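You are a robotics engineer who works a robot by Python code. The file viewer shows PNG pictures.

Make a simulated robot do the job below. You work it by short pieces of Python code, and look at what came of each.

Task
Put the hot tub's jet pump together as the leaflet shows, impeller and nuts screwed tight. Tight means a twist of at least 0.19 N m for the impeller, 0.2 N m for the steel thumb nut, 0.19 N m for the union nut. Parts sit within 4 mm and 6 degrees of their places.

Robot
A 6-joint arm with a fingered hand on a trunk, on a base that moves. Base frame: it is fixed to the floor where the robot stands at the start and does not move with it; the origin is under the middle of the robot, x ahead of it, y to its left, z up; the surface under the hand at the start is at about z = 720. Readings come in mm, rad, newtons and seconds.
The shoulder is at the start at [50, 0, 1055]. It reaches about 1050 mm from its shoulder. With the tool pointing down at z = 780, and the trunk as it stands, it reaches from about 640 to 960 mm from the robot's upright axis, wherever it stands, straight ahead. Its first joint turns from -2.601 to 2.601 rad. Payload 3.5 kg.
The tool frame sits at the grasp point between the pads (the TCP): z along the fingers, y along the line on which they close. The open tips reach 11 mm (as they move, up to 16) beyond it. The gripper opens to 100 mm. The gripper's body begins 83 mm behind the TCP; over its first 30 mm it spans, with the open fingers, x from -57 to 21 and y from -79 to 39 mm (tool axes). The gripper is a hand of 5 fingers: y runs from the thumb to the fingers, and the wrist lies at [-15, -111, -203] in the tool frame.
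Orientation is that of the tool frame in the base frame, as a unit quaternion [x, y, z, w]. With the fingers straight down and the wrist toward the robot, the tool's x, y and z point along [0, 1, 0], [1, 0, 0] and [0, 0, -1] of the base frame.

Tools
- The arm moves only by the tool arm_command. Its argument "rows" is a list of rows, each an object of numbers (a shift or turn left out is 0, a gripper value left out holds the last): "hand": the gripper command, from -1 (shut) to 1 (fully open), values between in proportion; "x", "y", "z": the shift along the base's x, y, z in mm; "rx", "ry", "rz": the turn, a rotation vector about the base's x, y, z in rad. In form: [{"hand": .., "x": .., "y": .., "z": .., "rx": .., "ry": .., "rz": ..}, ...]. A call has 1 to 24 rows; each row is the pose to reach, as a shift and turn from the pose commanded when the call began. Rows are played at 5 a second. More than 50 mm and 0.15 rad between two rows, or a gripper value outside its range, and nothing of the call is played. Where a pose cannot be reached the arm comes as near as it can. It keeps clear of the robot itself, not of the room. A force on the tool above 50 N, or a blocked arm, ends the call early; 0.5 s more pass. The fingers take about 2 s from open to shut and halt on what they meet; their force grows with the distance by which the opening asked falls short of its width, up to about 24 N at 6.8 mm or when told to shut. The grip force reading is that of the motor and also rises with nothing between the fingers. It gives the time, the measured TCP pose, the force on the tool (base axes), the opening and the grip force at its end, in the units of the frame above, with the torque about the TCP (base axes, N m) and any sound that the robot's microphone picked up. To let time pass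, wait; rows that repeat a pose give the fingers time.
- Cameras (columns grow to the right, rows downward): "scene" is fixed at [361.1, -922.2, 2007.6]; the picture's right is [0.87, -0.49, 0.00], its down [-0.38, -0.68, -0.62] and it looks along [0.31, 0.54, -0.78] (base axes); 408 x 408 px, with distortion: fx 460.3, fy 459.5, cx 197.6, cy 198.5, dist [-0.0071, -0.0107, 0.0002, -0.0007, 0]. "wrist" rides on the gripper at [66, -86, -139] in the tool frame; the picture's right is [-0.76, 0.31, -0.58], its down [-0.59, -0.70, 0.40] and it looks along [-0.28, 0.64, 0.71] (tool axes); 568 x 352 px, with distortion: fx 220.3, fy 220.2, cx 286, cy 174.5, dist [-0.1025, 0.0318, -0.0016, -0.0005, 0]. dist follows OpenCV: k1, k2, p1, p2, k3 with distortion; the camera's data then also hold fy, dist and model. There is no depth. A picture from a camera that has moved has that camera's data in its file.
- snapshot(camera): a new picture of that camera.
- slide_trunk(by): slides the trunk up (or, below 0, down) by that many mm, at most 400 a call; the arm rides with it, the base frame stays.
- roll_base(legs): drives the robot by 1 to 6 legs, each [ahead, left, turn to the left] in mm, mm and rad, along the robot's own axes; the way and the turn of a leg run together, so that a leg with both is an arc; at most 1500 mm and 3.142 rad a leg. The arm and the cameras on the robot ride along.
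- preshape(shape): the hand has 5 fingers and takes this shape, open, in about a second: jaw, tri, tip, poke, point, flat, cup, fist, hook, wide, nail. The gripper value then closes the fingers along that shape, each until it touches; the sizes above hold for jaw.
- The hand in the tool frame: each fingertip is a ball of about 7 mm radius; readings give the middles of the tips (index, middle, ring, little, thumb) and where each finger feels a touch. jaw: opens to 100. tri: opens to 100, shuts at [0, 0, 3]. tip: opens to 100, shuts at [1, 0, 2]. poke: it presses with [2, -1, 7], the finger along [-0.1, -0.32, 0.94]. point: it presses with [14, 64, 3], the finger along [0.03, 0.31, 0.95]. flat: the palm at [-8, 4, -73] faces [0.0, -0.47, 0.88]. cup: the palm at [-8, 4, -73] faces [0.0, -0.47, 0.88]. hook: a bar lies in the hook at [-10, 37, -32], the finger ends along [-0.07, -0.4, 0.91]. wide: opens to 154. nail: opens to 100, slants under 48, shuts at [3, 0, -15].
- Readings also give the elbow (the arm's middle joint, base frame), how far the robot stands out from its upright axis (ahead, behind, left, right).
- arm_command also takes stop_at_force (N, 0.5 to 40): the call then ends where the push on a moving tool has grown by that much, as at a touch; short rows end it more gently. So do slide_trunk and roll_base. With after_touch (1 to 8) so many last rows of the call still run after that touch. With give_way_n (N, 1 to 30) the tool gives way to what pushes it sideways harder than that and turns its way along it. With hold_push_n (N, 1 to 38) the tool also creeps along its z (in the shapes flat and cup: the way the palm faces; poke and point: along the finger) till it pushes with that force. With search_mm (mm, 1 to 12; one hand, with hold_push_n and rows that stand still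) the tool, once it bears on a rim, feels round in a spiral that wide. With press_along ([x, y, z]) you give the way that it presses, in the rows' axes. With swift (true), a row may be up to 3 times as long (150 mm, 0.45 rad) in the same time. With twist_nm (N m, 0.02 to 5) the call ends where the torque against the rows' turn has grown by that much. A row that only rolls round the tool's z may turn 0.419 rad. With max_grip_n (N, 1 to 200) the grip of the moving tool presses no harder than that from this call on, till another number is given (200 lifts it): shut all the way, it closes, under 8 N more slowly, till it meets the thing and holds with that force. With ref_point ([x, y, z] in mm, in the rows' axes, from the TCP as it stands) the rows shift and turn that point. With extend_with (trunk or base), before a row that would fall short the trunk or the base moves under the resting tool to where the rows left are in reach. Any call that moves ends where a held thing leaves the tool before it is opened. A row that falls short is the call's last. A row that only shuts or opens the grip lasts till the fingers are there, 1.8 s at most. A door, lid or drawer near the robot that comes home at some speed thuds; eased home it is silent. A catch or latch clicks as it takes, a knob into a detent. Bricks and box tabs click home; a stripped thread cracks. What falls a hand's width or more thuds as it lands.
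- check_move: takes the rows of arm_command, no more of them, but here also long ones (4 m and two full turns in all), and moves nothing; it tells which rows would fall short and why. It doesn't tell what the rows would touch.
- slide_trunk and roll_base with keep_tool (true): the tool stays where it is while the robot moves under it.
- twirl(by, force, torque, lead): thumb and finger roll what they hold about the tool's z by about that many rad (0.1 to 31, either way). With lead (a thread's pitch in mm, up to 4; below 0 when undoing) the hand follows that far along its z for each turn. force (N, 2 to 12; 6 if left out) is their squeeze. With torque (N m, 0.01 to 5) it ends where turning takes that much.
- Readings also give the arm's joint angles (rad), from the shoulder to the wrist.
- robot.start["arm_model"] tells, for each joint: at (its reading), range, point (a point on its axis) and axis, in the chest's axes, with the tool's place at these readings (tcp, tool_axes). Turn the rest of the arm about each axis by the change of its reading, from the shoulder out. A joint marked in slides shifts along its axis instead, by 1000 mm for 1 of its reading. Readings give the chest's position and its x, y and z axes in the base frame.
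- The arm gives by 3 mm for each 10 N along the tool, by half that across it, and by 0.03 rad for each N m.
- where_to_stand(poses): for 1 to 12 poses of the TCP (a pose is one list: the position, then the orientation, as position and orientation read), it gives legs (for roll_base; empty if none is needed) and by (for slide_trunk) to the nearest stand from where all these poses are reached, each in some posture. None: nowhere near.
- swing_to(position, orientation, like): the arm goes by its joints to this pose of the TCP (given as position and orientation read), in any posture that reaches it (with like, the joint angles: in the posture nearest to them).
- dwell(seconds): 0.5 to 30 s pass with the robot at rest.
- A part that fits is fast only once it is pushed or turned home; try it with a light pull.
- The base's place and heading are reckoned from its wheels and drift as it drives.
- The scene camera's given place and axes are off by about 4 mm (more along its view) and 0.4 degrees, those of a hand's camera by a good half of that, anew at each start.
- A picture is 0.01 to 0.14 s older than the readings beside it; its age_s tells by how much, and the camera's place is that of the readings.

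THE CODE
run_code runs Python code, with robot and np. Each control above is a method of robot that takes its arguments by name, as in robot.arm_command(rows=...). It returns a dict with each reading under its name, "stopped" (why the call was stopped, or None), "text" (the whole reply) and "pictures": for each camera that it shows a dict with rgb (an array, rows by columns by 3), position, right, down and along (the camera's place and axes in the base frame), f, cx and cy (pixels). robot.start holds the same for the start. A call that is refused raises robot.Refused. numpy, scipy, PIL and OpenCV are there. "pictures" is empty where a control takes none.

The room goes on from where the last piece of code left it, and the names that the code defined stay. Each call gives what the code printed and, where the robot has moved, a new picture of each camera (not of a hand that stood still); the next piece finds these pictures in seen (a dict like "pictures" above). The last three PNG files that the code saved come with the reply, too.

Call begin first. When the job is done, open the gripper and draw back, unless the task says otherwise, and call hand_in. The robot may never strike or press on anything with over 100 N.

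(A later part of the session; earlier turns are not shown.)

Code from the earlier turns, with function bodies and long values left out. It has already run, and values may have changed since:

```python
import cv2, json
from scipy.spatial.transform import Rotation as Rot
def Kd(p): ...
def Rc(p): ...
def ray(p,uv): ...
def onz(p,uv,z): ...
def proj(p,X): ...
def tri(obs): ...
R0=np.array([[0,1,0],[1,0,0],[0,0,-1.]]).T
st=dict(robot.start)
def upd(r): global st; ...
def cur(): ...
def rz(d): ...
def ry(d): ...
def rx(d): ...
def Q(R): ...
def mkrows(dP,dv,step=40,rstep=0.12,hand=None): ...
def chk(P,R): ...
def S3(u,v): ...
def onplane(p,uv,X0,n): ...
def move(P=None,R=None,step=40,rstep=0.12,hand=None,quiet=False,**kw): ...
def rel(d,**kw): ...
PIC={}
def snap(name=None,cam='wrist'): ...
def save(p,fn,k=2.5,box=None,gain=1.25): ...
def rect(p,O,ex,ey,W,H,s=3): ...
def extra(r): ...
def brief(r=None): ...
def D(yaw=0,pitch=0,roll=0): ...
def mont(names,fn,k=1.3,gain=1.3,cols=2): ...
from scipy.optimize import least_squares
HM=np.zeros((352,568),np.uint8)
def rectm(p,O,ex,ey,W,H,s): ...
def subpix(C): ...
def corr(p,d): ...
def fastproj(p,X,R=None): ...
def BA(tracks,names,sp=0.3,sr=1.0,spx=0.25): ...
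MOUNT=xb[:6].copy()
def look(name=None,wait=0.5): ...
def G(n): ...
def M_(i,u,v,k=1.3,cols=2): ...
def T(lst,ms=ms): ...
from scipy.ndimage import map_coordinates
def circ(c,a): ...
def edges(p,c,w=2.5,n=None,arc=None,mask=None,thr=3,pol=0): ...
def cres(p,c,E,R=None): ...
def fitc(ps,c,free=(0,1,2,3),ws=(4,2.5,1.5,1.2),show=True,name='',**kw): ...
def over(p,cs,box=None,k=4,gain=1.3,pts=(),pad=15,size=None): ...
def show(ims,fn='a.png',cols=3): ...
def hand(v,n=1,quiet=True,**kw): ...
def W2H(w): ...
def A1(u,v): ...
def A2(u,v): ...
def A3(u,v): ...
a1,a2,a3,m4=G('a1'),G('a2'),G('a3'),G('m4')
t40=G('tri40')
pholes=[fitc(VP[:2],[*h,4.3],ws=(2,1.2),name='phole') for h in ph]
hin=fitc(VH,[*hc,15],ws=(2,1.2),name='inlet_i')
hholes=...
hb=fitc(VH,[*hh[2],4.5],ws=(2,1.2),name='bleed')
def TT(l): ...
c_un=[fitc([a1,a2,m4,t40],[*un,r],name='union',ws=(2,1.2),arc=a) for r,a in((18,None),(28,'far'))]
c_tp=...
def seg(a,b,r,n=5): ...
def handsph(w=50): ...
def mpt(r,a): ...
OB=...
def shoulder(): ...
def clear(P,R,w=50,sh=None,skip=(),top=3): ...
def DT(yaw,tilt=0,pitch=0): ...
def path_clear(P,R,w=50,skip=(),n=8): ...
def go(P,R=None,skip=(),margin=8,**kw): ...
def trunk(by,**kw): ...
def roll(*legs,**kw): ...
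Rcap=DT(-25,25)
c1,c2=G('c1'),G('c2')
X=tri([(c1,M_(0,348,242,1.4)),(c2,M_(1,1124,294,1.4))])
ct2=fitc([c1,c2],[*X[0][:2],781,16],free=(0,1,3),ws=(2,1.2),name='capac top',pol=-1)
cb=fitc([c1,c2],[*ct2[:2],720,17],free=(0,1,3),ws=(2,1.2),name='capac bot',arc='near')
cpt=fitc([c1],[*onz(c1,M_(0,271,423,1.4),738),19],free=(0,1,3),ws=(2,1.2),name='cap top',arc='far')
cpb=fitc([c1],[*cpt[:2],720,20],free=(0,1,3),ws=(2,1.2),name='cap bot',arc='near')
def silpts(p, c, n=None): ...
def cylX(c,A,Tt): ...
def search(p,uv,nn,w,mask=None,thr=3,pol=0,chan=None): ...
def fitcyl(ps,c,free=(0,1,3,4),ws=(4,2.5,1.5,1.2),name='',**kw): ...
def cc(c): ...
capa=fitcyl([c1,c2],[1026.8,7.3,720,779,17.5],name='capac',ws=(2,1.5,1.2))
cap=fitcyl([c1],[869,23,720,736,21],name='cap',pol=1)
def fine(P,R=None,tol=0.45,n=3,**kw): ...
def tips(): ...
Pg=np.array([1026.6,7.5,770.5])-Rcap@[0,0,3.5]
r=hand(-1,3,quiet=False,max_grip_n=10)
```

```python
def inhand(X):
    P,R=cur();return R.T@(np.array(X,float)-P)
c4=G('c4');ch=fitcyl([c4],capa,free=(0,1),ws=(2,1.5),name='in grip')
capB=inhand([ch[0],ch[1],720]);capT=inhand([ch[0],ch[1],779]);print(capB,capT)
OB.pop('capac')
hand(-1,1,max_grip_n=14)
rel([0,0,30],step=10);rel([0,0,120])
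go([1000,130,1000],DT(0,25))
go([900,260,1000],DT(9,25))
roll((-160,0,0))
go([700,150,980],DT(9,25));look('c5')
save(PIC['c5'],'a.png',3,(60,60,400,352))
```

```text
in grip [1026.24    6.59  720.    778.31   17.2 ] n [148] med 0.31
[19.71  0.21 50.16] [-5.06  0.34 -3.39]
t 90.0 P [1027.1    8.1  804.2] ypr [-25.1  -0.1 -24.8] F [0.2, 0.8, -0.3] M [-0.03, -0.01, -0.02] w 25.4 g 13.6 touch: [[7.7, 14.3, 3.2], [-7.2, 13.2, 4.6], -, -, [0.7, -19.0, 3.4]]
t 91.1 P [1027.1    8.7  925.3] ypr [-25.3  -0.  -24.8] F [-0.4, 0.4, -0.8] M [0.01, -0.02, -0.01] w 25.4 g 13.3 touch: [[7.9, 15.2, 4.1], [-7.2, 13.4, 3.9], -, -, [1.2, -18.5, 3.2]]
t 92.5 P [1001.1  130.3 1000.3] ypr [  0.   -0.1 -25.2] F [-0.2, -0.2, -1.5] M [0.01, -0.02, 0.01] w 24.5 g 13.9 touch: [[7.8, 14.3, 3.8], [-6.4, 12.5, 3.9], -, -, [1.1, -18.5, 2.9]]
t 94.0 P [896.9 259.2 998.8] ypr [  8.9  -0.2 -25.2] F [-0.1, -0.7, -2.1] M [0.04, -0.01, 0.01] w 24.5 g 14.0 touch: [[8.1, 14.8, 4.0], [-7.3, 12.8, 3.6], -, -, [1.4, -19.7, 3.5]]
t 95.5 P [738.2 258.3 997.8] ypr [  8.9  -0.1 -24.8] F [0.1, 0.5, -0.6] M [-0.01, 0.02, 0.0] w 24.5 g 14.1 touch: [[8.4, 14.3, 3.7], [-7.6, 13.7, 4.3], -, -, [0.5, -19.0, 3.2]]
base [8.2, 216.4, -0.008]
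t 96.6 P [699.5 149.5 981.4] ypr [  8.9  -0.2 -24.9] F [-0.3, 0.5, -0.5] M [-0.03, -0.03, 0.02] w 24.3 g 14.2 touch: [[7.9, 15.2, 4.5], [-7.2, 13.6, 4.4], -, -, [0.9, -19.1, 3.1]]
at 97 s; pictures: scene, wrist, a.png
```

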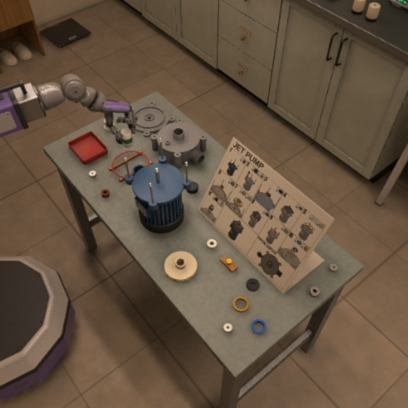

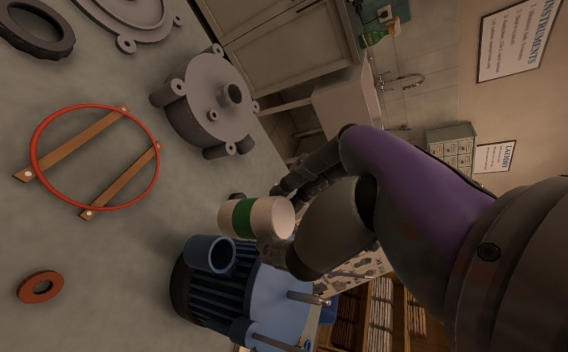

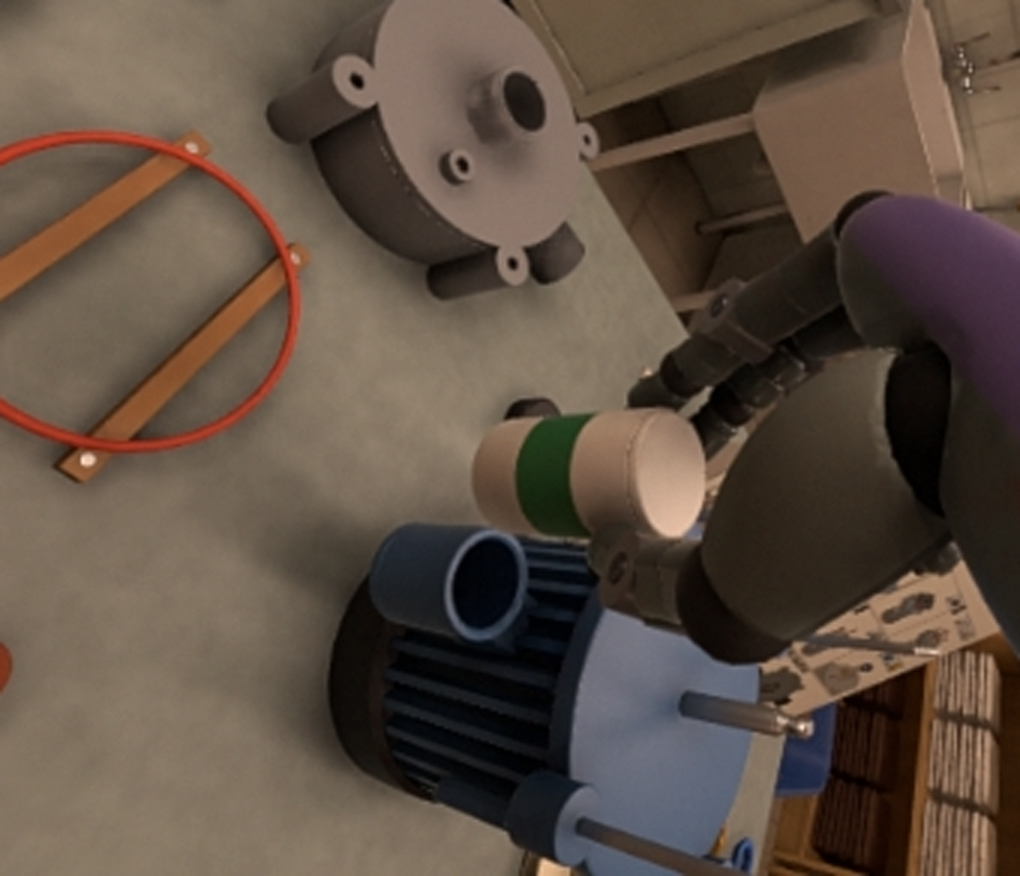

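```python
def toobj(p,X,R):
    q=dict(p);q['position']=R.T@(np.array(p['position'])-X);q['right'],q['down'],q['along']=(R.T@Rc(p)).T;return q
def samples(q,m):
    # m: ('cyl',x,y,z0,z1,r,pol) or ('c',x,y,z,r,arc,pol); gives points, tangents, outward helper
    if m[0]=='cyl':
        c=m[1:6];A,Tt=silpts(q,c);X=cylX(c,A,Tt)
        X2=np.where(((Tt==0)|(Tt==1))[:,None],cylX(c,A+1e-3,Tt),cylX(c,A,Tt+1e-3));cen=np.array([c[0],c[1],(c[2]+c[3])/2])
    else:
        c=m[1:5];arc=m[5];sc=220/np.linalg.norm(q['position']-np.array(c[:3]));n=int(np.clip(2*np.pi*c[3]*sc/1.3,14,200));a=np.arange(n)*2*np.pi/n
        b=np.arctan2(q['position'][1]-c[1],q['position'][0]-c[0])
        if arc=='near': a=a[np.cos(a-b)>0.15]
        elif arc=='far': a=a[np.cos(a-b)<0.0]
        elif arc is not None: a=a[(np.degrees(a)-arc[0])%360<(arc[1]-arc[0])%360]
        X=circ(c,a);X2=circ(c,a+1e-3);cen=np.array(c[:3],float)
    uv=fastproj(q,X);t=fastproj(q,X2)-uv;t/=np.linalg.norm(t,axis=1,keepdims=True);nn=np.c_[t[:,1],-t[:,0]]
    nn*=np.sign(((uv-fastproj(q,cen))*nn).sum(1))[:,None]
    return X,uv,nn
def fitpose(ps,model,X,R=None,free=(0,1),ws=(3,2,1.3,1.2),mask=None,name='',prior=(.03,)*3+(.03,)*3,thr=3,chan=None,quiet=False):
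    if isinstance(ps,dict): ps=[ps]
    X=np.array(X,float);R=np.eye(3) if R is None else R.copy();free=list(free);X00=X.copy();R00=R.copy();d=np.zeros(6)
    def pose(d): return X00+d[:3],Rot.from_rotvec(np.radians(d[3:])).as_matrix()@R00
    for w in ws:
        X,R=pose(d);Dd=[]
        for p in ps:
            q=toobj(p,X,R);Ys=[];Es=[];Ns=[]
            for m in model:
                Y,uv,nn=samples(q,m);ok,E=search(q,uv,nn,w,mask=mask,pol=m[6],thr=thr,chan=chan);Ys.append(Y[ok]);Es.append(E);Ns.append(nn[ok])
            Dd.append((p,np.vstack(Ys),np.vstack(Es),np.vstack(Ns),Rc(p)))
        def f(x):
            e=d.copy();e[free]=x;X,R=pose(e)
            return np.concatenate([((fastproj(p,X+Y@R.T,RC)-E)*nn).sum(1) for p,Y,E,nn,RC in Dd]+[x*np.array(prior)[free]])
        r=least_squares(f,d[free],loss='cauchy',f_scale=.15*w+.1);d[free]=r.x
    X,R=pose(d)
    if not quiet: print(name,'X',X,'axis',(R[:,2]*57.3)[:2].round(1),'yaw',np.degrees(np.arctan2(R[1,0],R[0,0])).round(2),'n',[len(a[1]) for a in Dd],'med',np.median(np.abs(r.fun)).round(2))
    return X,R
def mcirc(model):
    cs=[]
    for m in model: cs+= cc(m[1:6]) if m[0]=='cyl' else [list(m[1:5])]
    return cs
def overm(p,model,X,R=None,**kw): return over(toobj(p,np.array(X,float),np.eye(3) if R is None else R),mcirc(model),**kw)
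def held(Xo,Ro):
    P,R=cur();return R.T@(Xo-P),R.T@Ro
def world(h):
    P,R=cur();return P+R@h[0],R@h[1]
Mcapa=[('cyl',0,0,0,58.3,17.3,0),('c',0,0,20,17.3,'near',0),('c',0,0,38.3,17.3,'near',0)]
for z in(20,38.3): fitc([c4,G('c3')],[*ch[:2],720+z,17.3],free=(2,),arc='near',name='band')
P,R=cur();c5=G('c5')
Xo,Ro=fitpose(c5,Mcapa[:1],P+R@capB,free=(0,1,2,3,4),name='held',prior=(.1,)*6);print(held(Xo,Ro)[0],capB)
ci=fitc([c5],[697.5,83.5,865,20],free=(0,1,3),ws=(2,1.2),name='cup',pol=1)
co=fitcyl([c5],[697.5,83.5,818,865,23.5],ws=(2,1.2),free=(0,1,2,4),name='cupo')
show([overm(c5,Mcapa,Xo,Ro,size=500,pad=8),over(c5,[ci]+cc(co),size=500,pad=8)])
```

```text
band [1026.24    6.59  737.95   17.3 ] n [24, 31] med 0.26
band [1026.24    6.59  758.22   17.3 ] n [24, 31] med 0.27
held X [698.2  147.51 929.9 ] axis [-2.6  3.3] yaw 0.07 n [159] med 0.15
[20.19 -1.03 47.43] [19.71  0.21 50.16]
cup [699.87  82.13 865.    18.26] n [52] med 0.11
cupo [699.93  81.05 814.37 865.    22.59] n [113] med 0.13
at 97 s; pictures: a.png
```

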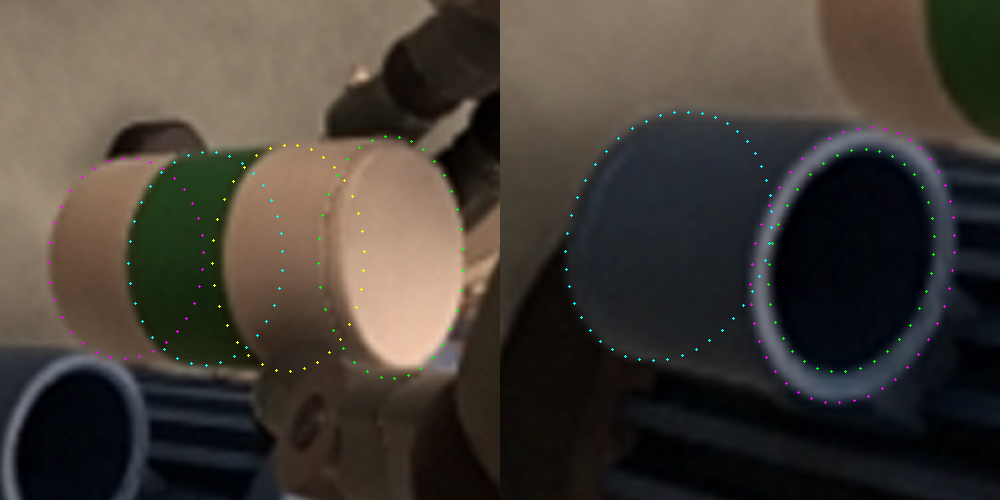

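```python
VV=[G('m1'),G('m3'),G('w0'),m4]
cio=fitc(VV,[697.5,83.5,864,19],ws=(2,1.2),name='cup old',pol=1)
coo=fitc(VV,[697.5,83.5,864,23],ws=(1.5,1.2),name='cup old o',arc=(20,180))
Rcup=DT(9,25)
go([700,100,950],Rcup);look('c6');c6=G('c6')
Xo,Ro=fitpose(c6,Mcapa[:1],cur()[0]+cur()[1]@capB,free=(0,1,2,3,4),name='held',prior=(.1,)*6);print(held(Xo,Ro)[0],capB)
ci=fitc([c5,c6],[699,82,cio[2],cio[3]],free=(0,1,3),ws=(2,1.2),name='cup',pol=1)
show([over(c6,[ci,[*ci[:3],22.6]],size=500,pad=30),over(VV[1],[cio,coo],size=500,pad=8)])
```

```text
cup old [698.38  84.82 863.32  18.91] n [73, 28, 60, 65] med 0.25
cup old o [695.61  84.78 864.32  21.03] n [33, 15, 25, 25] med 0.3
t 97.9 P [699.9 100.  950.5] ypr [  9.1  -0.1 -24.7] F [0.2, 0.4, -0.9] M [-0.03, 0.02, -0.02] w 24.3 g 13.8 touch: [[8.2, 15.0, 4.4], [-7.3, 13.9, 3.7], -, -, [1.4, -19.0, 2.3]]
held X [699.32 100.2  898.88] axis [-4.1  4.8] yaw 0.17 n [167] med 0.18
[21.53 -0.38 46.92] [19.71  0.21 50.16]
cup [700.88  82.3  863.32  19.24] n [40, 43] med 0.22
at 98 s; pictures: scene, wrist, a.png
```

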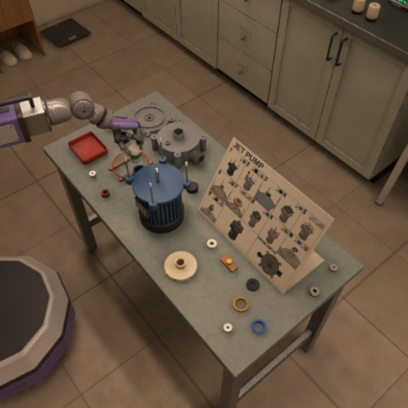

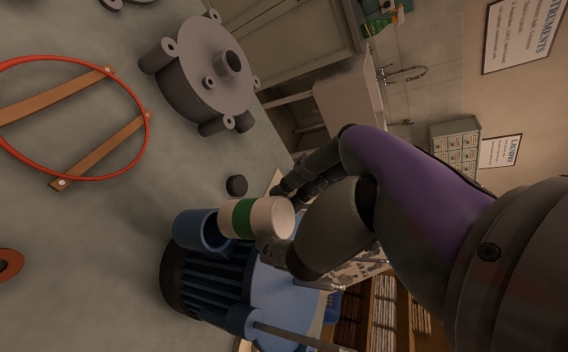

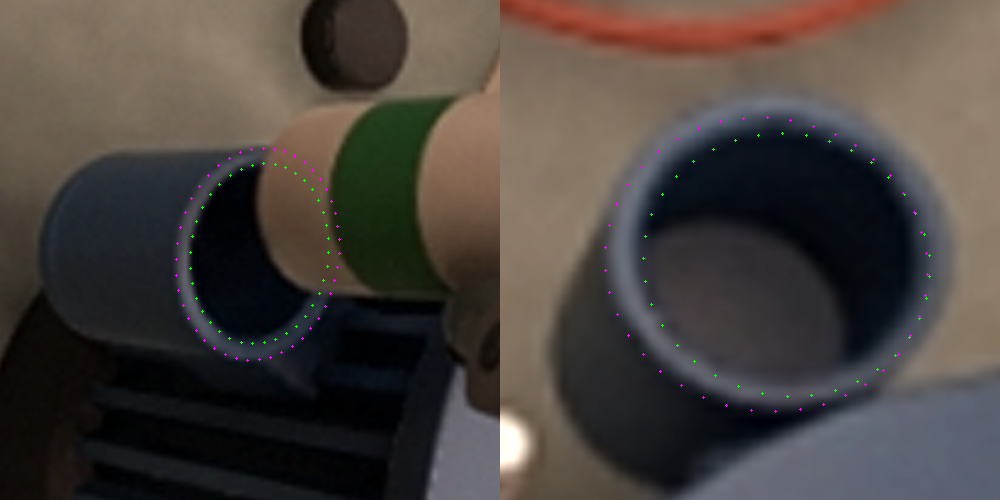

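```python
P,R=cur()
Xo,Ro=fitpose(c6,Mcapa[:1],P+R@capB,free=(0,1,2),name='held',prior=(.1,)*6);hb_=held(Xo,Ro)[0];print(hb_)
tgt=np.array([700.3,82.2,875])
go(tgt-Rcup@hb_,Rcup,skip=('cup',));look('c7');c7=G('c7');P,R=cur()
Xo,Ro=fitpose(c7,Mcapa[:1],P+R@hb_,free=(0,1),name='held',prior=(.1,)*6)
co=fitcyl([c7],[700,82,814,864,22.6],ws=(2,1.2),free=(0,1),name='cupo')
co=fitcyl([c5,c6],[700,82,814,864,22.6],ws=(2,1.2),free=(0,1,2,4),name='cupo')
show([over(c7,cc(co)+[[*Xo,17.3]],size=600,pad=20,gain=1.8)])
```

```text
held X [700.64  99.98 895.86] axis [0. 0.] yaw 0.0 n [151] med 0.26
[22.42  0.88 49.83]
t 99.0 P [700.1  80.8 929.4] ypr [  9.1  -0.  -24.7] F [-1.0, -0.2, -0.9] M [-0.03, 0.0, 0.02] w 24.3 g 13.8 touch: [[8.5, 15.2, 4.2], [-6.8, 13.7, 4.8], -, -, [1.2, -19.3, 3.9]]
held X [699.31  81.38 874.56] axis [0. 0.] yaw 0.0 n [163] med 0.25
cupo [699.95  83.01 814.   864.    22.6 ] n [128] med 0.14
cupo [699.69  83.45 815.42 864.    22.61] n [65, 124] med 0.26
at 100 s; pictures: scene, wrist, a.png
```

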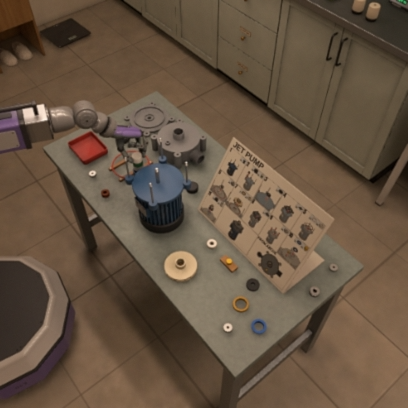

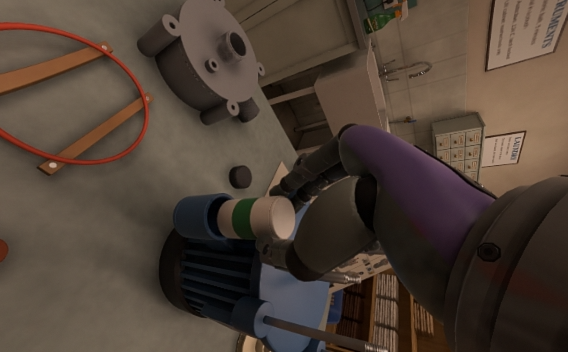

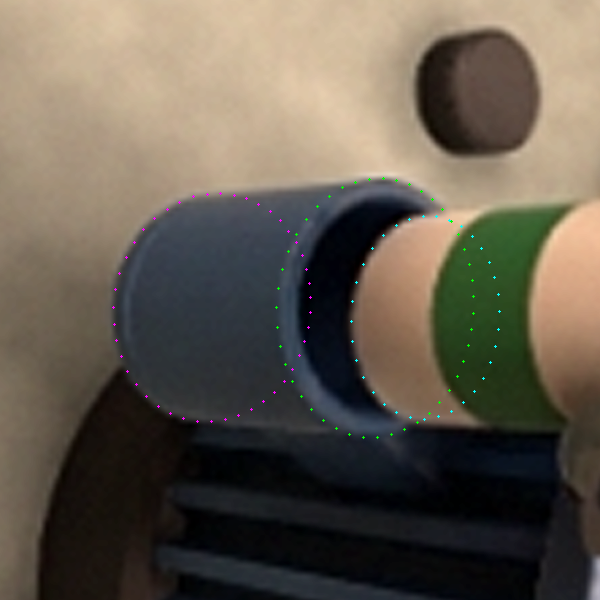

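```python
rel([0.7,1.4,-4],step=4)
r=rel([0,0,-24],step=3,stop_at_force=3)
print(r['text'][-300:] if r['stopped'] else '')
look('c8');save(PIC['c8'],'a.png',4,(150,150,330,300),gain=1.7)
```

```text
t 100.2 P [700.1  83.1 927.2] ypr [  8.9  -0.  -24.7] F [0.2, 0.7, -0.8] M [0.01, -0.02, 0.02] w 25.8 g 14.2 touch: [[6.9, 14.5, 4.0], [-6.4, 13.0, 3.9], -, -, [0.2, -20.0, 3.3]]
t 102.2 P [700.3  82.6 900.8] ypr [  9.1  -0.1 -24.8] F [0.9, -0.6, -0.8] M [-0.03, 0.0, -0.04] w 24.8 g 14.3 touch: [[6.4, 15.0, 4.5], [-6.8, 13.8, 4.3], -, -, [0.8, -18.7, 2.8]]
at 103 s; pictures: scene, wrist, a.png
```

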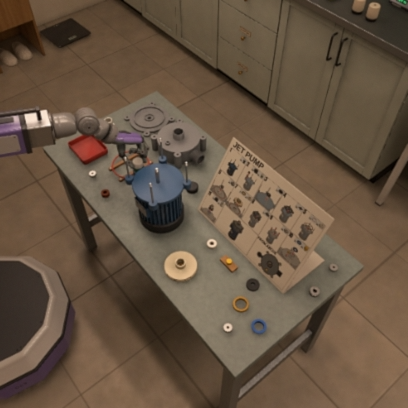

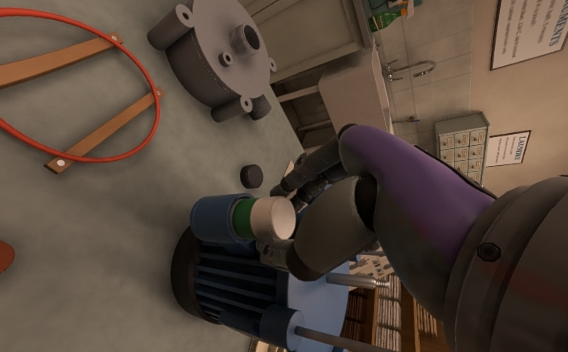

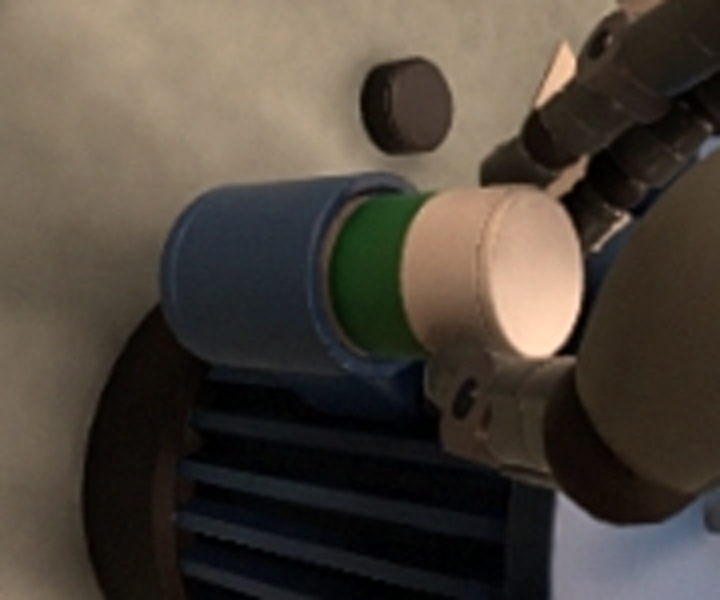

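```python
print(clear(cur()[0]+[0,0,-27],Rcup,28,skip=('cup',)))
r=rel([0,0,-28],step=3,stop_at_force=3)
print(tips())
look('c9');save(PIC['c9'],'a.png',4,(150,150,330,300),gain=1.7)
```

```text
([(17, 'motor', 'hand'), (33, 'lug0', 'hand'), (34, 'stud1', 'hand')], 'L', 533, 'wr', 38)
t 105.4 P [699.7  83.  877.8] ypr [  9.1  -0.2 -24.8] F [0.2, 0.3, 0.9] M [0.01, -0.02, -0.01] w 24.4 g 13.9 touch: [[7.7, 15.1, 4.9], [-7.1, 11.9, 4.5], -, -, [0.3, -19.9, 3.2]] | stopped in row 10: the force on the tool changed by as much as was asked; the commanded pose now lies on the row's line, as far along as the tool got
[[717.41  91.47 870.11]
 [718.5   75.63 877.84]
 [679.63  82.65 936.89]
 [682.56  78.09 948.33]
 [675.3   78.55 875.12]]
at 106 s; pictures: scene, wrist, a.png
```

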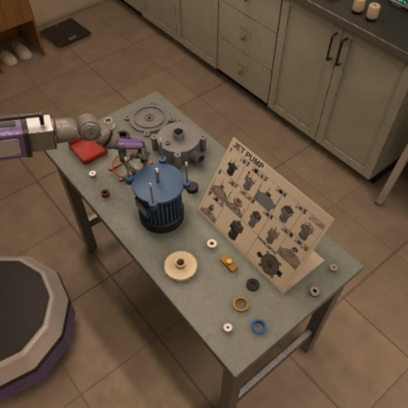

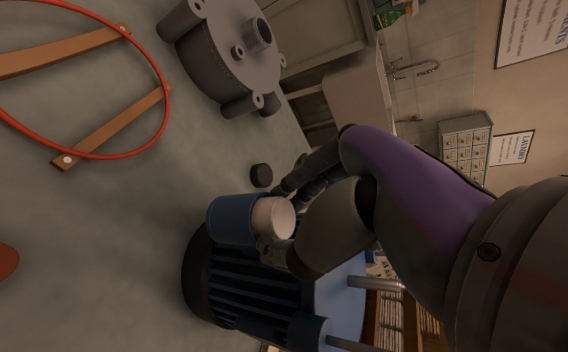

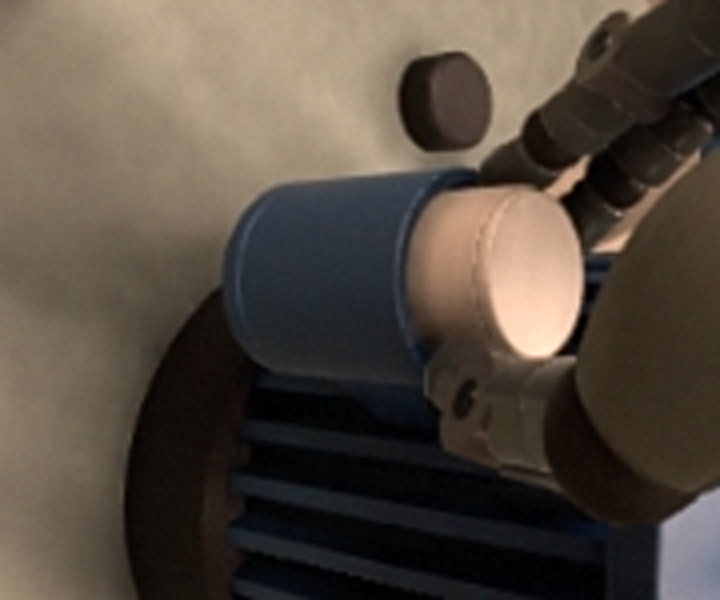

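```python
rel([0,0,1],quiet=True)
hand(W2H(46),3,quiet=False)
rel([0,0,30],step=15);look('c10')
go(cur()[0]+[0,40,50],Rcup,skip=('cup',));look('c11')
c10,c11=G('c10'),G('c11')
co=fitcyl([c10],[700,83,815,864,22.6],ws=(2,1.2),free=(0,1),name='cupo')
ctop=fitc([c10,c11],[*co[:2],878,17.3],free=(2,),arc='far',name='top',ws=(3,2,1.2))
show([over(c,cc(co)+[ctop],size=450,pad=10,gain=1.8) for c in(c10,c11)])
```

```text
t 107.9 P [700.5  84.6 877.9] ypr [  9.1  -0.1 -24.8] F [0.1, 0.1, -0.3] M [0.0, -0.01, 0.01] w 48.4 g 0.1 mean force: [0.43, -0.66, 0.22]
t 108.7 P [699.8  82.7 908.4] ypr [  9.1  -0.  -24.7] F [-0.1, 0.0, -0.2] M [-0.01, 0.01, 0.0] w 48.4 g 0.0 
t 110.8 P [699.8 124.7 957.9] ypr [  9.1  -0.1 -24.8] F [-0.5, 0.4, -0.3] M [0.04, -0.01, 0.01] w 48.4 g 0.0 
cupo [697.98  83.39 815.   864.    22.6 ] n [138] med 0.1
top [697.98  83.39 880.06  17.3 ] n [29, 7] med 0.24
at 111 s; pictures: scene, wrist, a.png
```

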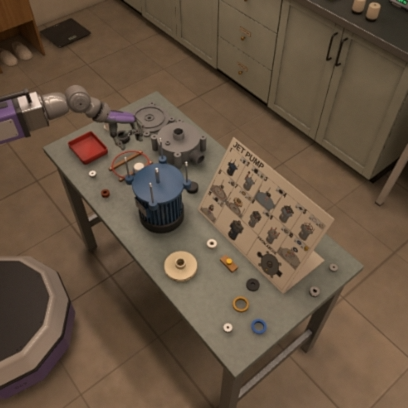

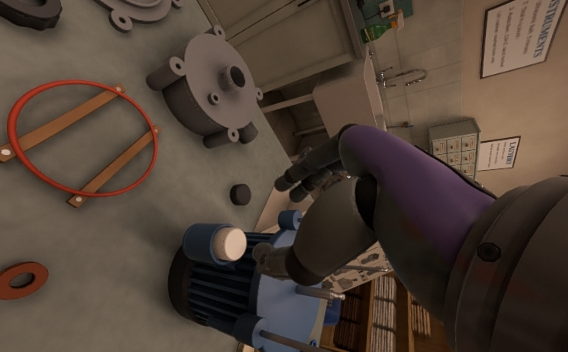

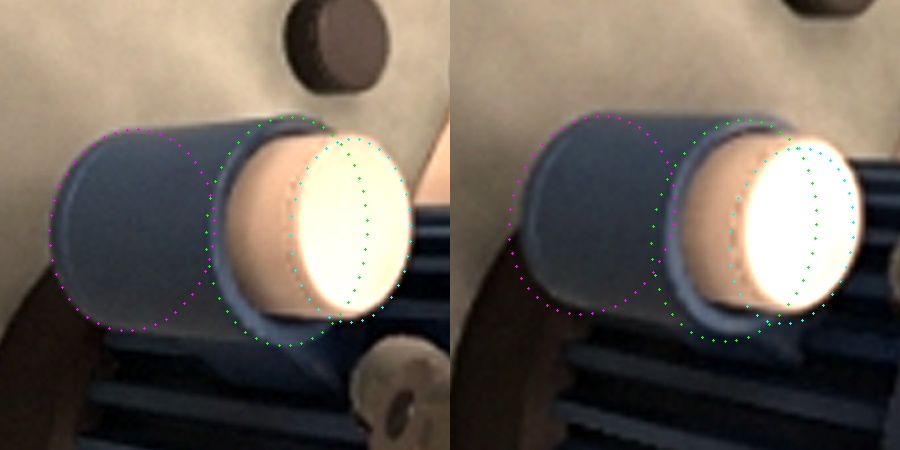

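```python
Mcup=[('cyl',0,0,-49,0,22.6,0)]
cmd=np.zeros(3);log=[]
for d in [(0,0,0),(0,1,0),(0,1,0),(0,1,0),(0,1,0),(0,-1,0),(0,-1,0),(0,-1,0),(0,-1,0),(1,0,0),(1,0,0),(1,0,0),(-1,0,0),(-1,0,0),(-1,0,0),(0,0,-1),(0,0,-1),(0,0,1),(0,0,1)]:
    upd(robot.arm_command(rows=[dict(x=d[0],y=d[1],z=d[2])]*2));cmd=cmd+d
    p=look('t',0.5)
    if not log: pref=p
    q=dict(pref);q['rgb']=p['rgb']
    X,_=fitpose(q,Mcup,[699.5,83,864]-cmd,ws=(4,2.5,1.5,1.2),quiet=True)
    X2,_=fitpose(p,Mcup,[699.5,83,864],ws=(4,2.5,1.5,1.2),quiet=True)
    log.append((cmd.copy(),cur()[0],X,X2))
    print(cmd,'read',cur()[0]-log[0][1],'vis',(log[0][2]-X)[:2],'cup',X2[:2],st['joint angles'],st['chest position'])
```

```text
[0. 0. 0.] read [0. 0. 0.] vis [0. 0.] cup [700.4   82.46] [0.08, 1.56, 0.0, 0.038, -0.25, -0.833, -0.288] [12.0, 221.2, 1153.8]
[0. 1. 0.] read [-0.6  0.9  0. ] vis [0.79 0.49] cup [700.12  82.21] [0.079, 1.562, 0.0, 0.04, -0.25, -0.833, -0.288] [12.0, 221.2, 1153.8]
[0. 2. 0.] read [-0.4 -0.1 -0.4] vis [0.65 1.3 ] cup [698.92  82.78] [0.077, 1.562, 0.0, 0.038, -0.251, -0.834, -0.284] [12.0, 221.2, 1153.8]
[0. 3. 0.] read [-0.5  2.3  0.2] vis [0.52 2.22] cup [700.31  81.53] [0.075, 1.562, 0.0, 0.038, -0.253, -0.834, -0.283] [12.0, 221.2, 1153.8]
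[0. 4. 0.] read [ 1.   2.6 -1.3] vis [0.36 3.11] cup [699.87  83.79] [0.073, 1.56, 0.0, 0.038, -0.255, -0.834, -0.281] [12.0, 221.2, 1153.8]
[0. 3. 0.] read [-0.2  0.7 -1.2] vis [0.24 1.77] cup [699.94  80.36] [0.077, 1.562, 0.0, 0.038, -0.253, -0.834, -0.284] [12.0, 221.2, 1153.8]
[0. 2. 0.] read [ 0.5  1.  -0.4] vis [0.66 1.02] cup [698.83  82.89] [0.079, 1.56, 0.0, 0.04, -0.251, -0.833, -0.286] [12.0, 221.2, 1153.8]
[0. 1. 0.] read [ 1.5  0.5 -0.1] vis [0.93 0.58] cup [698.84  82.79] [0.079, 1.562, 0.0, 0.04, -0.25, -0.833, -0.286] [12.0, 221.2, 1153.8]
[0. 0. 0.] read [ 0.8 -0.9 -0.5] vis [ 0.77 -0.76] cup [699.2  82.5] [0.08, 1.562, 0.0, 0.04, -0.248, -0.833, -0.29] [12.0, 221.2, 1153.8]
[1. 0. 0.] read [ 1.9 -2.6 -1.1] vis [ 1.53 -1.17] cup [698.89  80.73] [0.082, 1.56, 0.0, 0.04, -0.248, -0.831, -0.291] [12.0, 221.2, 1153.8]
[2. 0. 0.] read [ 2.9 -2.4 -0.4] vis [ 2.28 -0.79] cup [700.21  83.64] [0.08, 1.56, 0.0, 0.042, -0.248, -0.833, -0.29] [12.0, 221.2, 1153.8]
[3. 0. 0.] read [ 3.9 -1.3 -1. ] vis [ 3.4  -0.92] cup [700.02  82.05] [0.08, 1.562, 0.0, 0.042, -0.248, -0.833, -0.29] [12.0, 221.2, 1153.8]
[2. 0. 0.] read [ 3.9 -1.5 -2. ] vis [ 2.56 -0.78] cup [700.63  83.02] [0.08, 1.56, 0.0, 0.042, -0.248, -0.833, -0.29] [12.0, 221.2, 1153.8]
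[1. 0. 0.] read [ 2.4 -2.  -0.6] vis [ 2.08 -0.78] cup [699.99  81.63] [0.08, 1.562, 0.0, 0.04, -0.248, -0.833, -0.29] [12.0, 221.2, 1153.8]
[0. 0. 0.] read [ 0.3 -0.6 -0.6] vis [ 0.53 -0.17] cup [699.49  83.35] [0.08, 1.56, 0.0, 0.04, -0.25, -0.831, -0.29] [12.0, 221.2, 1153.8]
[ 0.  0. -1.] read [ 0.3 -0.6 -0.7] vis [ 0.85 -0.67] cup [699.39  83.36] [0.08, 1.56, 0.0, 0.04, -0.25, -0.831, -0.29] [12.0, 221.2, 1153.8]
[ 0.  0. -2.] read [-0.6 -0.6 -1.7] vis [ 0.05 -0.59] cup [699.44  82.15] [0.08, 1.557, 0.0, 0.038, -0.25, -0.829, -0.288] [12.0, 221.2, 1153.8]
[ 0.  0. -1.] read [ 0.3 -1.9 -0.7] vis [ 0.35 -0.97] cup [700.68  81.07] [0.082, 1.56, 0.0, 0.038, -0.248, -0.831, -0.29] [12.0, 221.2, 1153.8]
[0. 0. 0.] read [ 0.3 -1.2 -0.9] vis [ 0.45 -0.83] cup [699.78  83.51] [0.082, 1.56, 0.0, 0.038, -0.248, -0.833, -0.291] [12.0, 221.2, 1153.8]
at 132 s; pictures: scene, wrist
```

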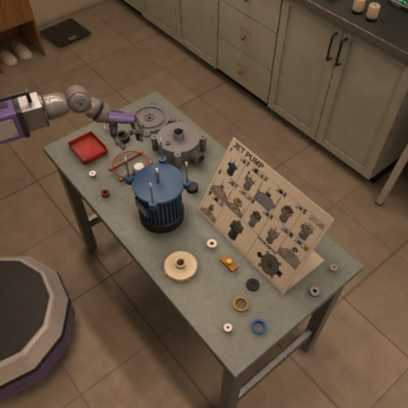

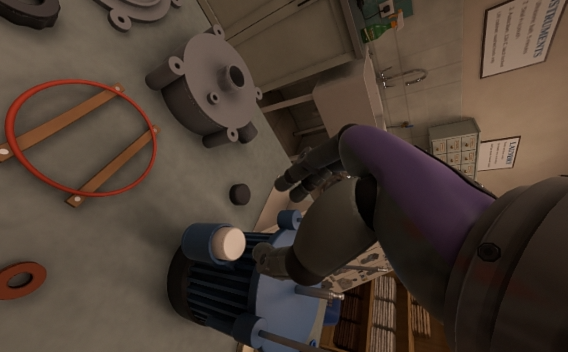

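```python
L_=[(p['tcp'][1].T@(np.array(p['position'])-p['tcp'][0]),p['tcp'][1].T@Rc(p)) for n,p in PIC.items() if 'tcp' in p and n not in('w0',)]
print(np.mean([l[0] for l in L_],0),np.std([l[0] for l in L_],0))
NOMt=np.median([l[0] for l in L_],0);NOMR=Rot.from_matrix([l[1] for l in L_]).mean().as_matrix()
print(np.std([Rot.from_matrix(l[1]@NOMR.T).as_rotvec()*1000 for l in L_],0))
def raw(): return np.array(st['position'],float), Rot.from_quat(st['orientation']).as_matrix()
class KF: pass
kf=KF();kf.P,kf.R=raw();kf.v=np.ones(3)*.5;kf.vr=6e-6;kf.last=None;kf.F0=np.zeros(3)
def cur(): return kf.P.copy(),kf.R.copy()
def fuse():
    key=(tuple(st['position']),tuple(st['orientation']))
    if key==kf.last: return
    kf.last=key;P,R=raw();e=P-kf.P
    big=np.abs(e)>3.2*np.sqrt(kf.v+.5);kf.v[big]+=e[big]**2
    g=kf.v/(kf.v+.5);kf.P=kf.P+g*e;kf.v=kf.v*(1-g)
    er=Rot.from_matrix(R@kf.R.T).as_rotvec()
    if np.abs(er).max()>3.5*np.sqrt(kf.vr+6e-6): kf.vr+=er@er
    g=kf.vr/(kf.vr+6e-6);kf.R=Rot.from_rotvec(g*er).as_matrix()@kf.R;kf.vr*=1-g
def lost(v=100,vr=1e-3): kf.v=kf.v+v;kf.vr+=vr
def cmd(rows,**kw):
    rows=[{k:float(v) for k,v in q.items()} for q in rows]
    r=upd(robot.arm_command(rows=rows,**kw));q=rows[-1]
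    d=np.array([q.get(k,0) for k in'xyz']);dv=np.array([q.get(k,0) for k in('rx','ry','rz')])
    special=any(k in kw for k in('hold_push_n','give_way_n','search_mm','ref_point','extend_with')) or 'out of reach' in r['text']
    if special: lost()
    elif r['stopped']:
        u=d/(np.linalg.norm(d)+1e-9);kf.v=kf.v+1e3*u*u+.1
        if np.linalg.norm(dv)>0: kf.vr+=1e-2
    else:
        kf.P=kf.P+d;kf.R=Rot.from_rotvec(dv).as_matrix()@kf.R
        m=min(1,(np.linalg.norm(d)+200*np.linalg.norm(dv))/200);kf.v=kf.v+.005+.12*m;kf.vr+=5e-8+1e-6*m
    fuse();return r
def brief(r=None):
    r=r or st;P,R=cur();e=Rot.from_matrix(R@R0.T).as_euler('ZYX',degrees=True)
    ex=extra(r).replace('; the commanded pose now lies on the row\'s line, as far along as the tool got','').replace('the force on the tool changed by as much as was asked','force')
    print('P',P.round(1),'ypr',e.round(1),'F',r['ft_force'],'M',r['moment'],'w',r['gripper_width'],'g',r['grip_force'],ex)
def move(P=None,R=None,step=40,rstep=0.12,hand=None,quiet=False,**kw):
    P0,Rr=cur();P=P0 if P is None else np.array(P,float);R=Rr if R is None else R
    dv=Rot.from_matrix(R@Rr.T).as_rotvec();dP=P-P0;rows=mkrows(dP,dv,step,rstep,hand)
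    if len(rows)>24:
        f=22/len(rows);r=cmd(mkrows(dP*f,dv*f,step,rstep,hand),**kw)
        if r['stopped']: brief(r);return r
        return move(P,R,step,rstep,hand,quiet,**kw)
    r=cmd(rows,**kw)
    if not quiet or r['stopped']: brief(r)
    return r
def rel(d,**kw): return move(cur()[0]+np.array(d,float),**kw)
def hand(v,n=1,quiet=True,**kw):
    r=cmd([{'hand':v}]*n,**kw)
    if not quiet: brief(r)
    return r
def dwell(t=0.5,quiet=True):
    r=upd(robot.dwell(seconds=t));fuse()
    if not quiet: brief(r)
    return r
def settle(n=3):
    for i in range(n):
        cmd([{'z':1.0}]*2);cmd([{'z':-1.0}]*2)
def trunk(by,**kw):
    r=upd(robot.slide_trunk(by=float(by),**kw));lost();fuse();brief(r);print('chest',r['chest position']);return r
def roll(*legs,**kw):
    r=upd(robot.roll_base(legs=[list(map(float,l)) for l in legs],**kw));lost(1e6,1);fuse();brief(r);print('base',r['robot x, y, heading']);return r
def shape(s_):
    r=upd(robot.preshape(shape=s_));fuse();return r
def look(name=None,wait=0.5,n=0):
    if n: settle(n)
    if wait: dwell(wait)
    p=snap(name);P,R=cur()
    p['position']=P+R@NOMt;p['right'],p['down'],p['along']=(R@NOMR).T;p['tips']=np.array(st['fingertips'])
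    return corr(p,MOUNT)
def fine(P,R=None,n=2):
    R=cur()[1] if R is None else R
    settle(n);move(P,R,quiet=True);dwell();brief()
hand(W2H(100))
views=[((800,260,900),D(0)),((860,300,880),D(40)),((840,330,880),D(80)),((880,380,900),D(-45)),((900,420,880),D(-85)),((900,260,900),D(10,-25)),((800,330,880),D(10,20)),((840,230,900),DT(10,-20)),((860,420,880),DT(0,25))]
kn=[]
for i,(P,R) in enumerate(views):
    try: go(P,R,quiet=True)
    except Exception as e: print(i,e);continue
    look(f'k{i}',n=3);kn.append(f'k{i}')
mont(kn,'a.png',k=0.8,cols=3)
```

```text
[  66.54  -86.84 -138.4 ] [0.91 0.7  0.89]
[1.29 1.07 1.41]
4 reach: would fall short: row 4, 5, 6 (row 4: joint 3 at its end (1 is at the shoulder); short by 8.0 mm and 0.105 rad; no clear posture reaches the last pose from here; it does with the base 200.0 mm ahead and 0.0 to the left; with extend_with the robot looks for a place from which the rows are in reach)
fingertips at the last pose, as now bent (base frame): [[913.0, 365.0, 880.0], [896.0, 362.0, 876.0],
at 183 s; pictures: scene, wrist, a.png
```

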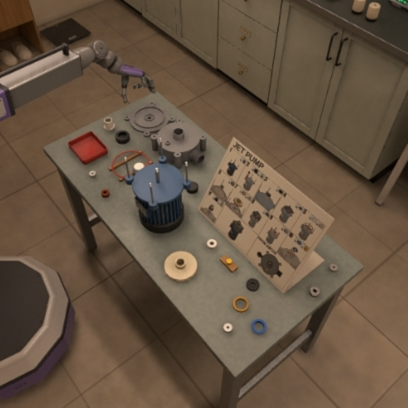

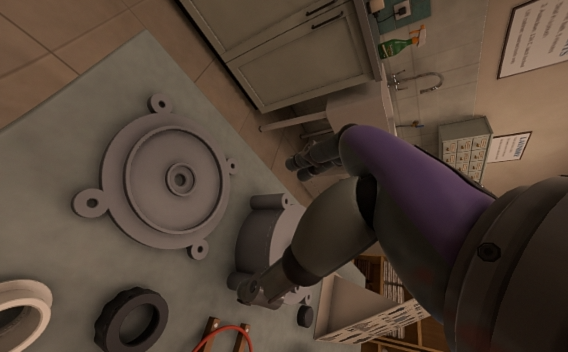

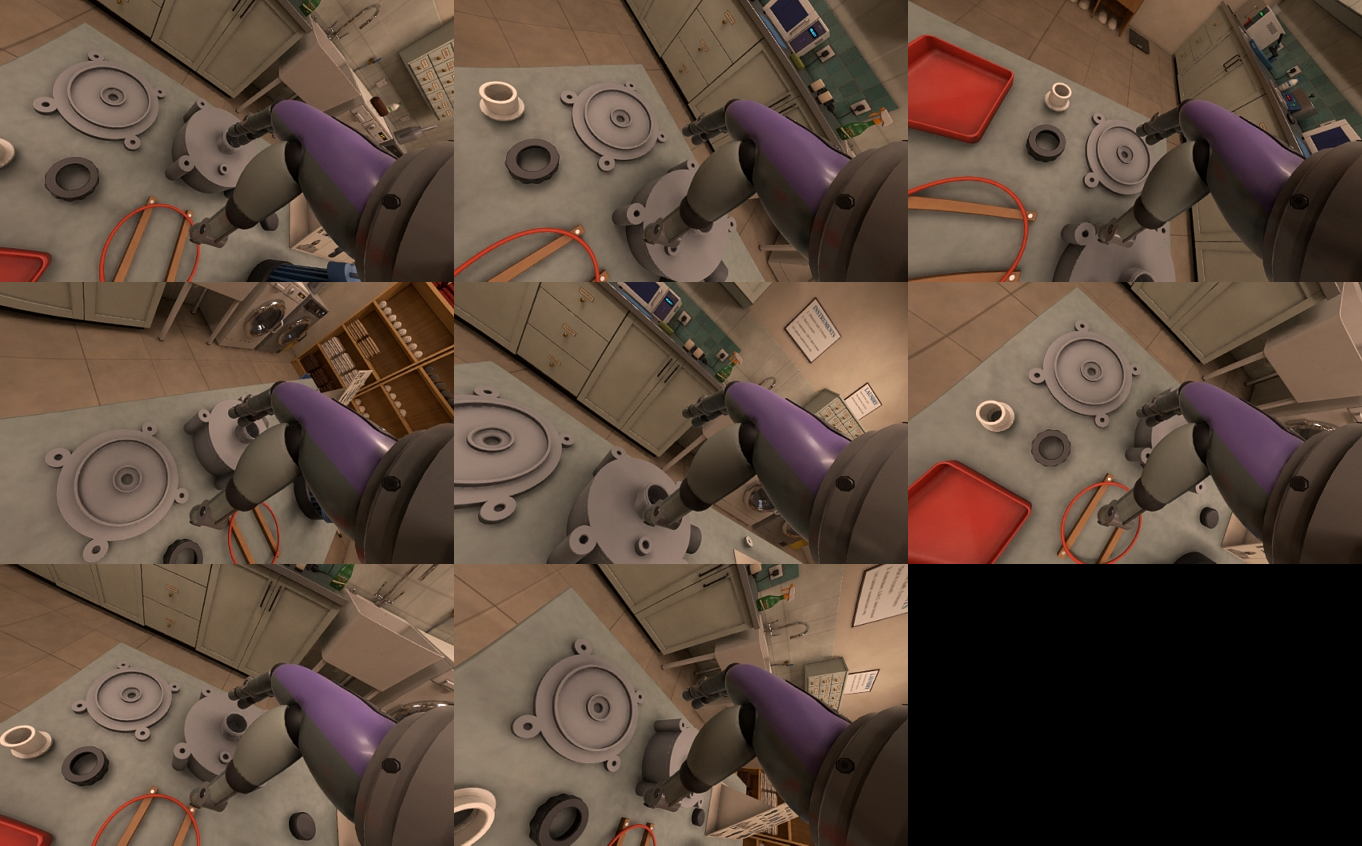

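```python
feat=[(h,1) for h in pholes]+[(h,1) for h in hholes]+[(hb,1),(hin,1),(c_un[0],0),(c_tp[0],1)]
tr2=[]
for c,pol in feat:
    t=[]
    for n in kn:
        p=G(n);c0=np.array(c)+[1.5,-1,0,0];uv=fastproj(p,circ(c0,np.linspace(0,6.3,12)))
        if uv.min()<4 or uv[:,0].max()>564 or uv[:,1].max()>348 or HM[uv[:,1].astype(int),uv[:,0].astype(int)].any(): continue
        X,_=fitpose(p,[('c',0,0,0,c[3],None,pol)],c0[:3],ws=(2.5,2,1.3,1.2),quiet=True)
        E=edges(p,[*X,c[3]],1.2,pol=pol)
        if len(E)>=12 and np.median(np.abs(cres(p,[*X,c[3]],E)))<0.35: t.append((n,proj(p,X)))
    print(np.array(c),len(t))
    if len(t)>=3: tr2.append((np.array(c[:3]),t))
xb2=BA(tr2,kn,sp=0.3,sr=1.0,spx=0.2)
print(xb2[8+6*len(kn):].reshape(-1,3));print(MOUNT)
```

```text
[819.2  496.64 728.27   4.08] 7
[948.32 525.43 728.51   3.91] 7
[977.61 396.62 727.66   3.88] 7
[847.92 367.36 728.31   4.07] 7
[842.65 277.54 788.81   3.98] 5
[970.37 310.88 788.     3.72] 4
[1003.4   183.36  787.9     3.62] 0
[875.32 150.41 788.62   3.85] 0
[869.55 216.7  798.48   4.47] 2
[922.78 230.54 816.32  17.99] 0
[753.1  392.45 744.1   18.3 ] 6
[733.84 485.   752.4   13.28] 4
mount [ 1.97 -0.41 -1.04 -1.69  3.37 -2.4   0.    0.  ] sd [0.58 0.67 0.76 1.78 1.63 2.17 0.01 0.01] rms 0.35724457581569713
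[[-0.01  0.25 -0.13 -0.28 -0.4  -0.47]
 [ 0.06 -0.14  0.06  0.13  0.82  0.62]
 [ 0.04  0.05  0.02 -0.35  0.39  0.23]
 [-0.02 -0.05  0.01 -0.07 -0.    0.24]
 [ 0.01 -0.01 -0.14  0.19 -0.94 -0.02]
 [-0.04 -0.13 -0.05  0.91 -0.22 -0.49]
 [ 0.08 -0.09  0.04  0.    0.54 -0.03]
 [-0.1   0.15  0.16 -0.41 -0.09 -0.16]]
[[820.65 492.1  729.17]
 [949.48 520.26 729.2 ]
 [977.7  391.59 729.  ]
 [848.86 363.34 728.87]
 [844.87 274.11 786.53]
 [972.21 306.92 787.09]
 [754.84 389.03 743.99]
 [734.34 477.53 762.51]]
[ 1.68 -0.92 -1.99 -2.11  5.18 -4.31]
at 183 s; pictures: none, as the robot has not moved
```

```python
MOUNT=np.array([1.9,-0.65,-1.5,-1.9,4.3,-3.5])
hand(W2H(66))
Rk=DT(-25,22)
go([880,200,900],Rk)
print(clear([869,21,735],Rk,66,skip=('table',)))
go([869,40,830],Rk)
go([869,21,780],Rk,skip=('table',));p=look('p1',n=2)
cap=fitcyl([p],[869,21,720,738.6,22.4],name='cap',pol=1,free=(0,1))
cap2=fitcyl([p],cap,name='cap',pol=1,free=(0,1,3,4))
show([over(p,cc(cap),size=500,pad=40,gain=1.8)])
```

```text
P [879.8 199.9 899.8] ypr [-25.    0.1 -21.9] F [-0.1, -0.5, 0.6] M [0.0, -0.02, 0.01] w 67.7 g 0.0 
([(6, 'lug0', 'hand'), (14, 'stud0', 'arm'), (24, 'motor', 'arm')], 'L', 773, 'wr', 47)
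P [869.8  39.8 829.8] ypr [-25.    0.  -22.1] F [0.3, 0.0, 0.2] M [-0.01, 0.0, 0.01] w 67.7 g 0.0 
P [868.8  21.  780.1] ypr [-25.   0. -22.] F [-0.1, -0.2, 0.3] M [0.02, 0.04, 0.0] w 67.7 g 0.0 
cap [867.85  20.95 720.   738.6   22.4 ] n [135] med 0.11
cap [867.87  20.93 720.   738.7   22.51] n [136] med 0.08
at 192 s; pictures: scene, wrist, a.png
```

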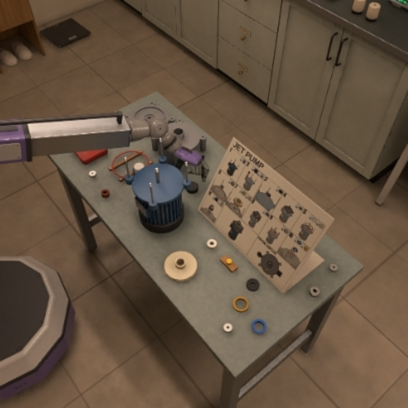

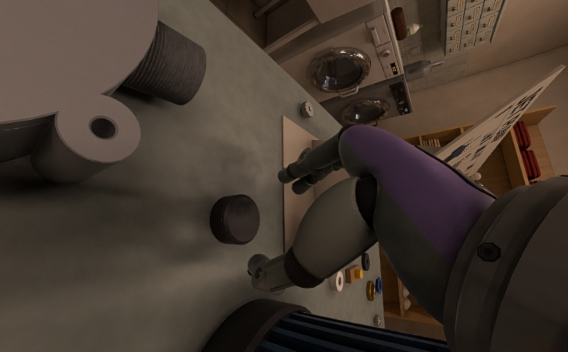

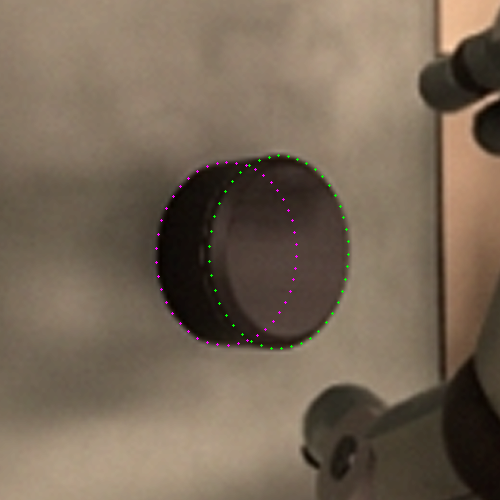

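```python
for y in(-35,-45,-55):
    for t in (18,22): print(y,t,clear([868,21,735],DT(y,t),66,skip=('table',)))
Rk=DT(-42,20)
Pg=np.array([867.9,20.9,731.5])-Rk@[0,0,3.5]
go(Pg+[0,0,45],Rk,skip=('table',));p=look('p2',n=2)
cap=fitcyl([p],[868,21,720,738.6,22.4],name='cap',pol=1,free=(0,1))
Pg=np.array([*cap[:2],731.5])-Rk@[0,0,3.5]
move(Pg+[0,0,15],Rk);r=move(Pg,step=5,stop_at_force=3)
print(tips()[[0,1,4]])
if not r['stopped']:
    r=hand(-1,3,quiet=False,max_grip_n=14);print(tips()[[0,1,4]])
p=look('p3');show([over(p,cc(cap),size=500,pad=30,gain=1.8)])
```

```text
-35 18 ([(10, 'lug0', 'arm'), (15, 'stud0', 'arm'), (27, 'motor', 'hand')], 'L', 781, 'wr', 52)
-35 22 ([(20, 'lug0', 'arm'), (27, 'stud0', 'arm'), (34, 'housing', 'hand')], 'L', 789, 'wr', 55)
-45 18 ([(22, 'lug0', 'arm'), (26, 'stud0', 'arm'), (36, 'motor', 'hand')], 'L', 798, 'wr', 59)
-45 22 ([(31, 'lug0', 'arm'), (34, 'housing', 'hand'), (36, 'stud0', 'arm')], 'L', 808, 'wr', 62)
-55 18 ([(31, 'lug0', 'arm'), (34, 'stud0', 'arm'), (40, 'housing', 'hand')], 'L', 817, 'wr', 66)
-55 22 ([(34, 'housing', 'hand'), (34, 'inlet', 'hand'), (38, 'lug0', 'arm')], 'L', 828, 'wr', 69)
P [868.6  21.8 780. ] ypr [-42.  -0. -20.] F [0.5, -0.4, 0.1] M [0.03, -0.03, 0.0] w 67.7 g 0.1 
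cap [868.03  20.86 720.   738.6   22.4 ] n [134] med 0.06
P [868.8  21.8 749.8] ypr [-42.   0. -20.] F [-0.6, 0.0, -0.8] M [-0.01, -0.01, 0.0] w 67.7 g 0.0 
P [868.9  21.6 734.8] ypr [-42.   0. -20.] F [-0.4, -0.5, -0.2] M [0.02, -0.01, -0.02] w 67.7 g 0.0 
[[903.37  -0.93 728.41]
 [892.48 -12.41 734.37]
 [838.33  47.9  731.59]]
P [869.   21.6 734.8] ypr [-42.   0. -20.] F [0.5, 0.2, -0.2] M [0.0, -0.01, -0.02] w 36.5 g 10.2 mean force: [0.1, 0.04, 0.04] | touch: [[7.9, 16.6, 3.2], [-8.1, 17.1, 2.5], -, -, [-1.0, -26.3, 3.1]]
[[890.    12.45 728.25]
 [878.62  -0.63 734.44]
 [845.23  41.19 732.35]]
at 201 s; pictures: scene, wrist, a.png
```

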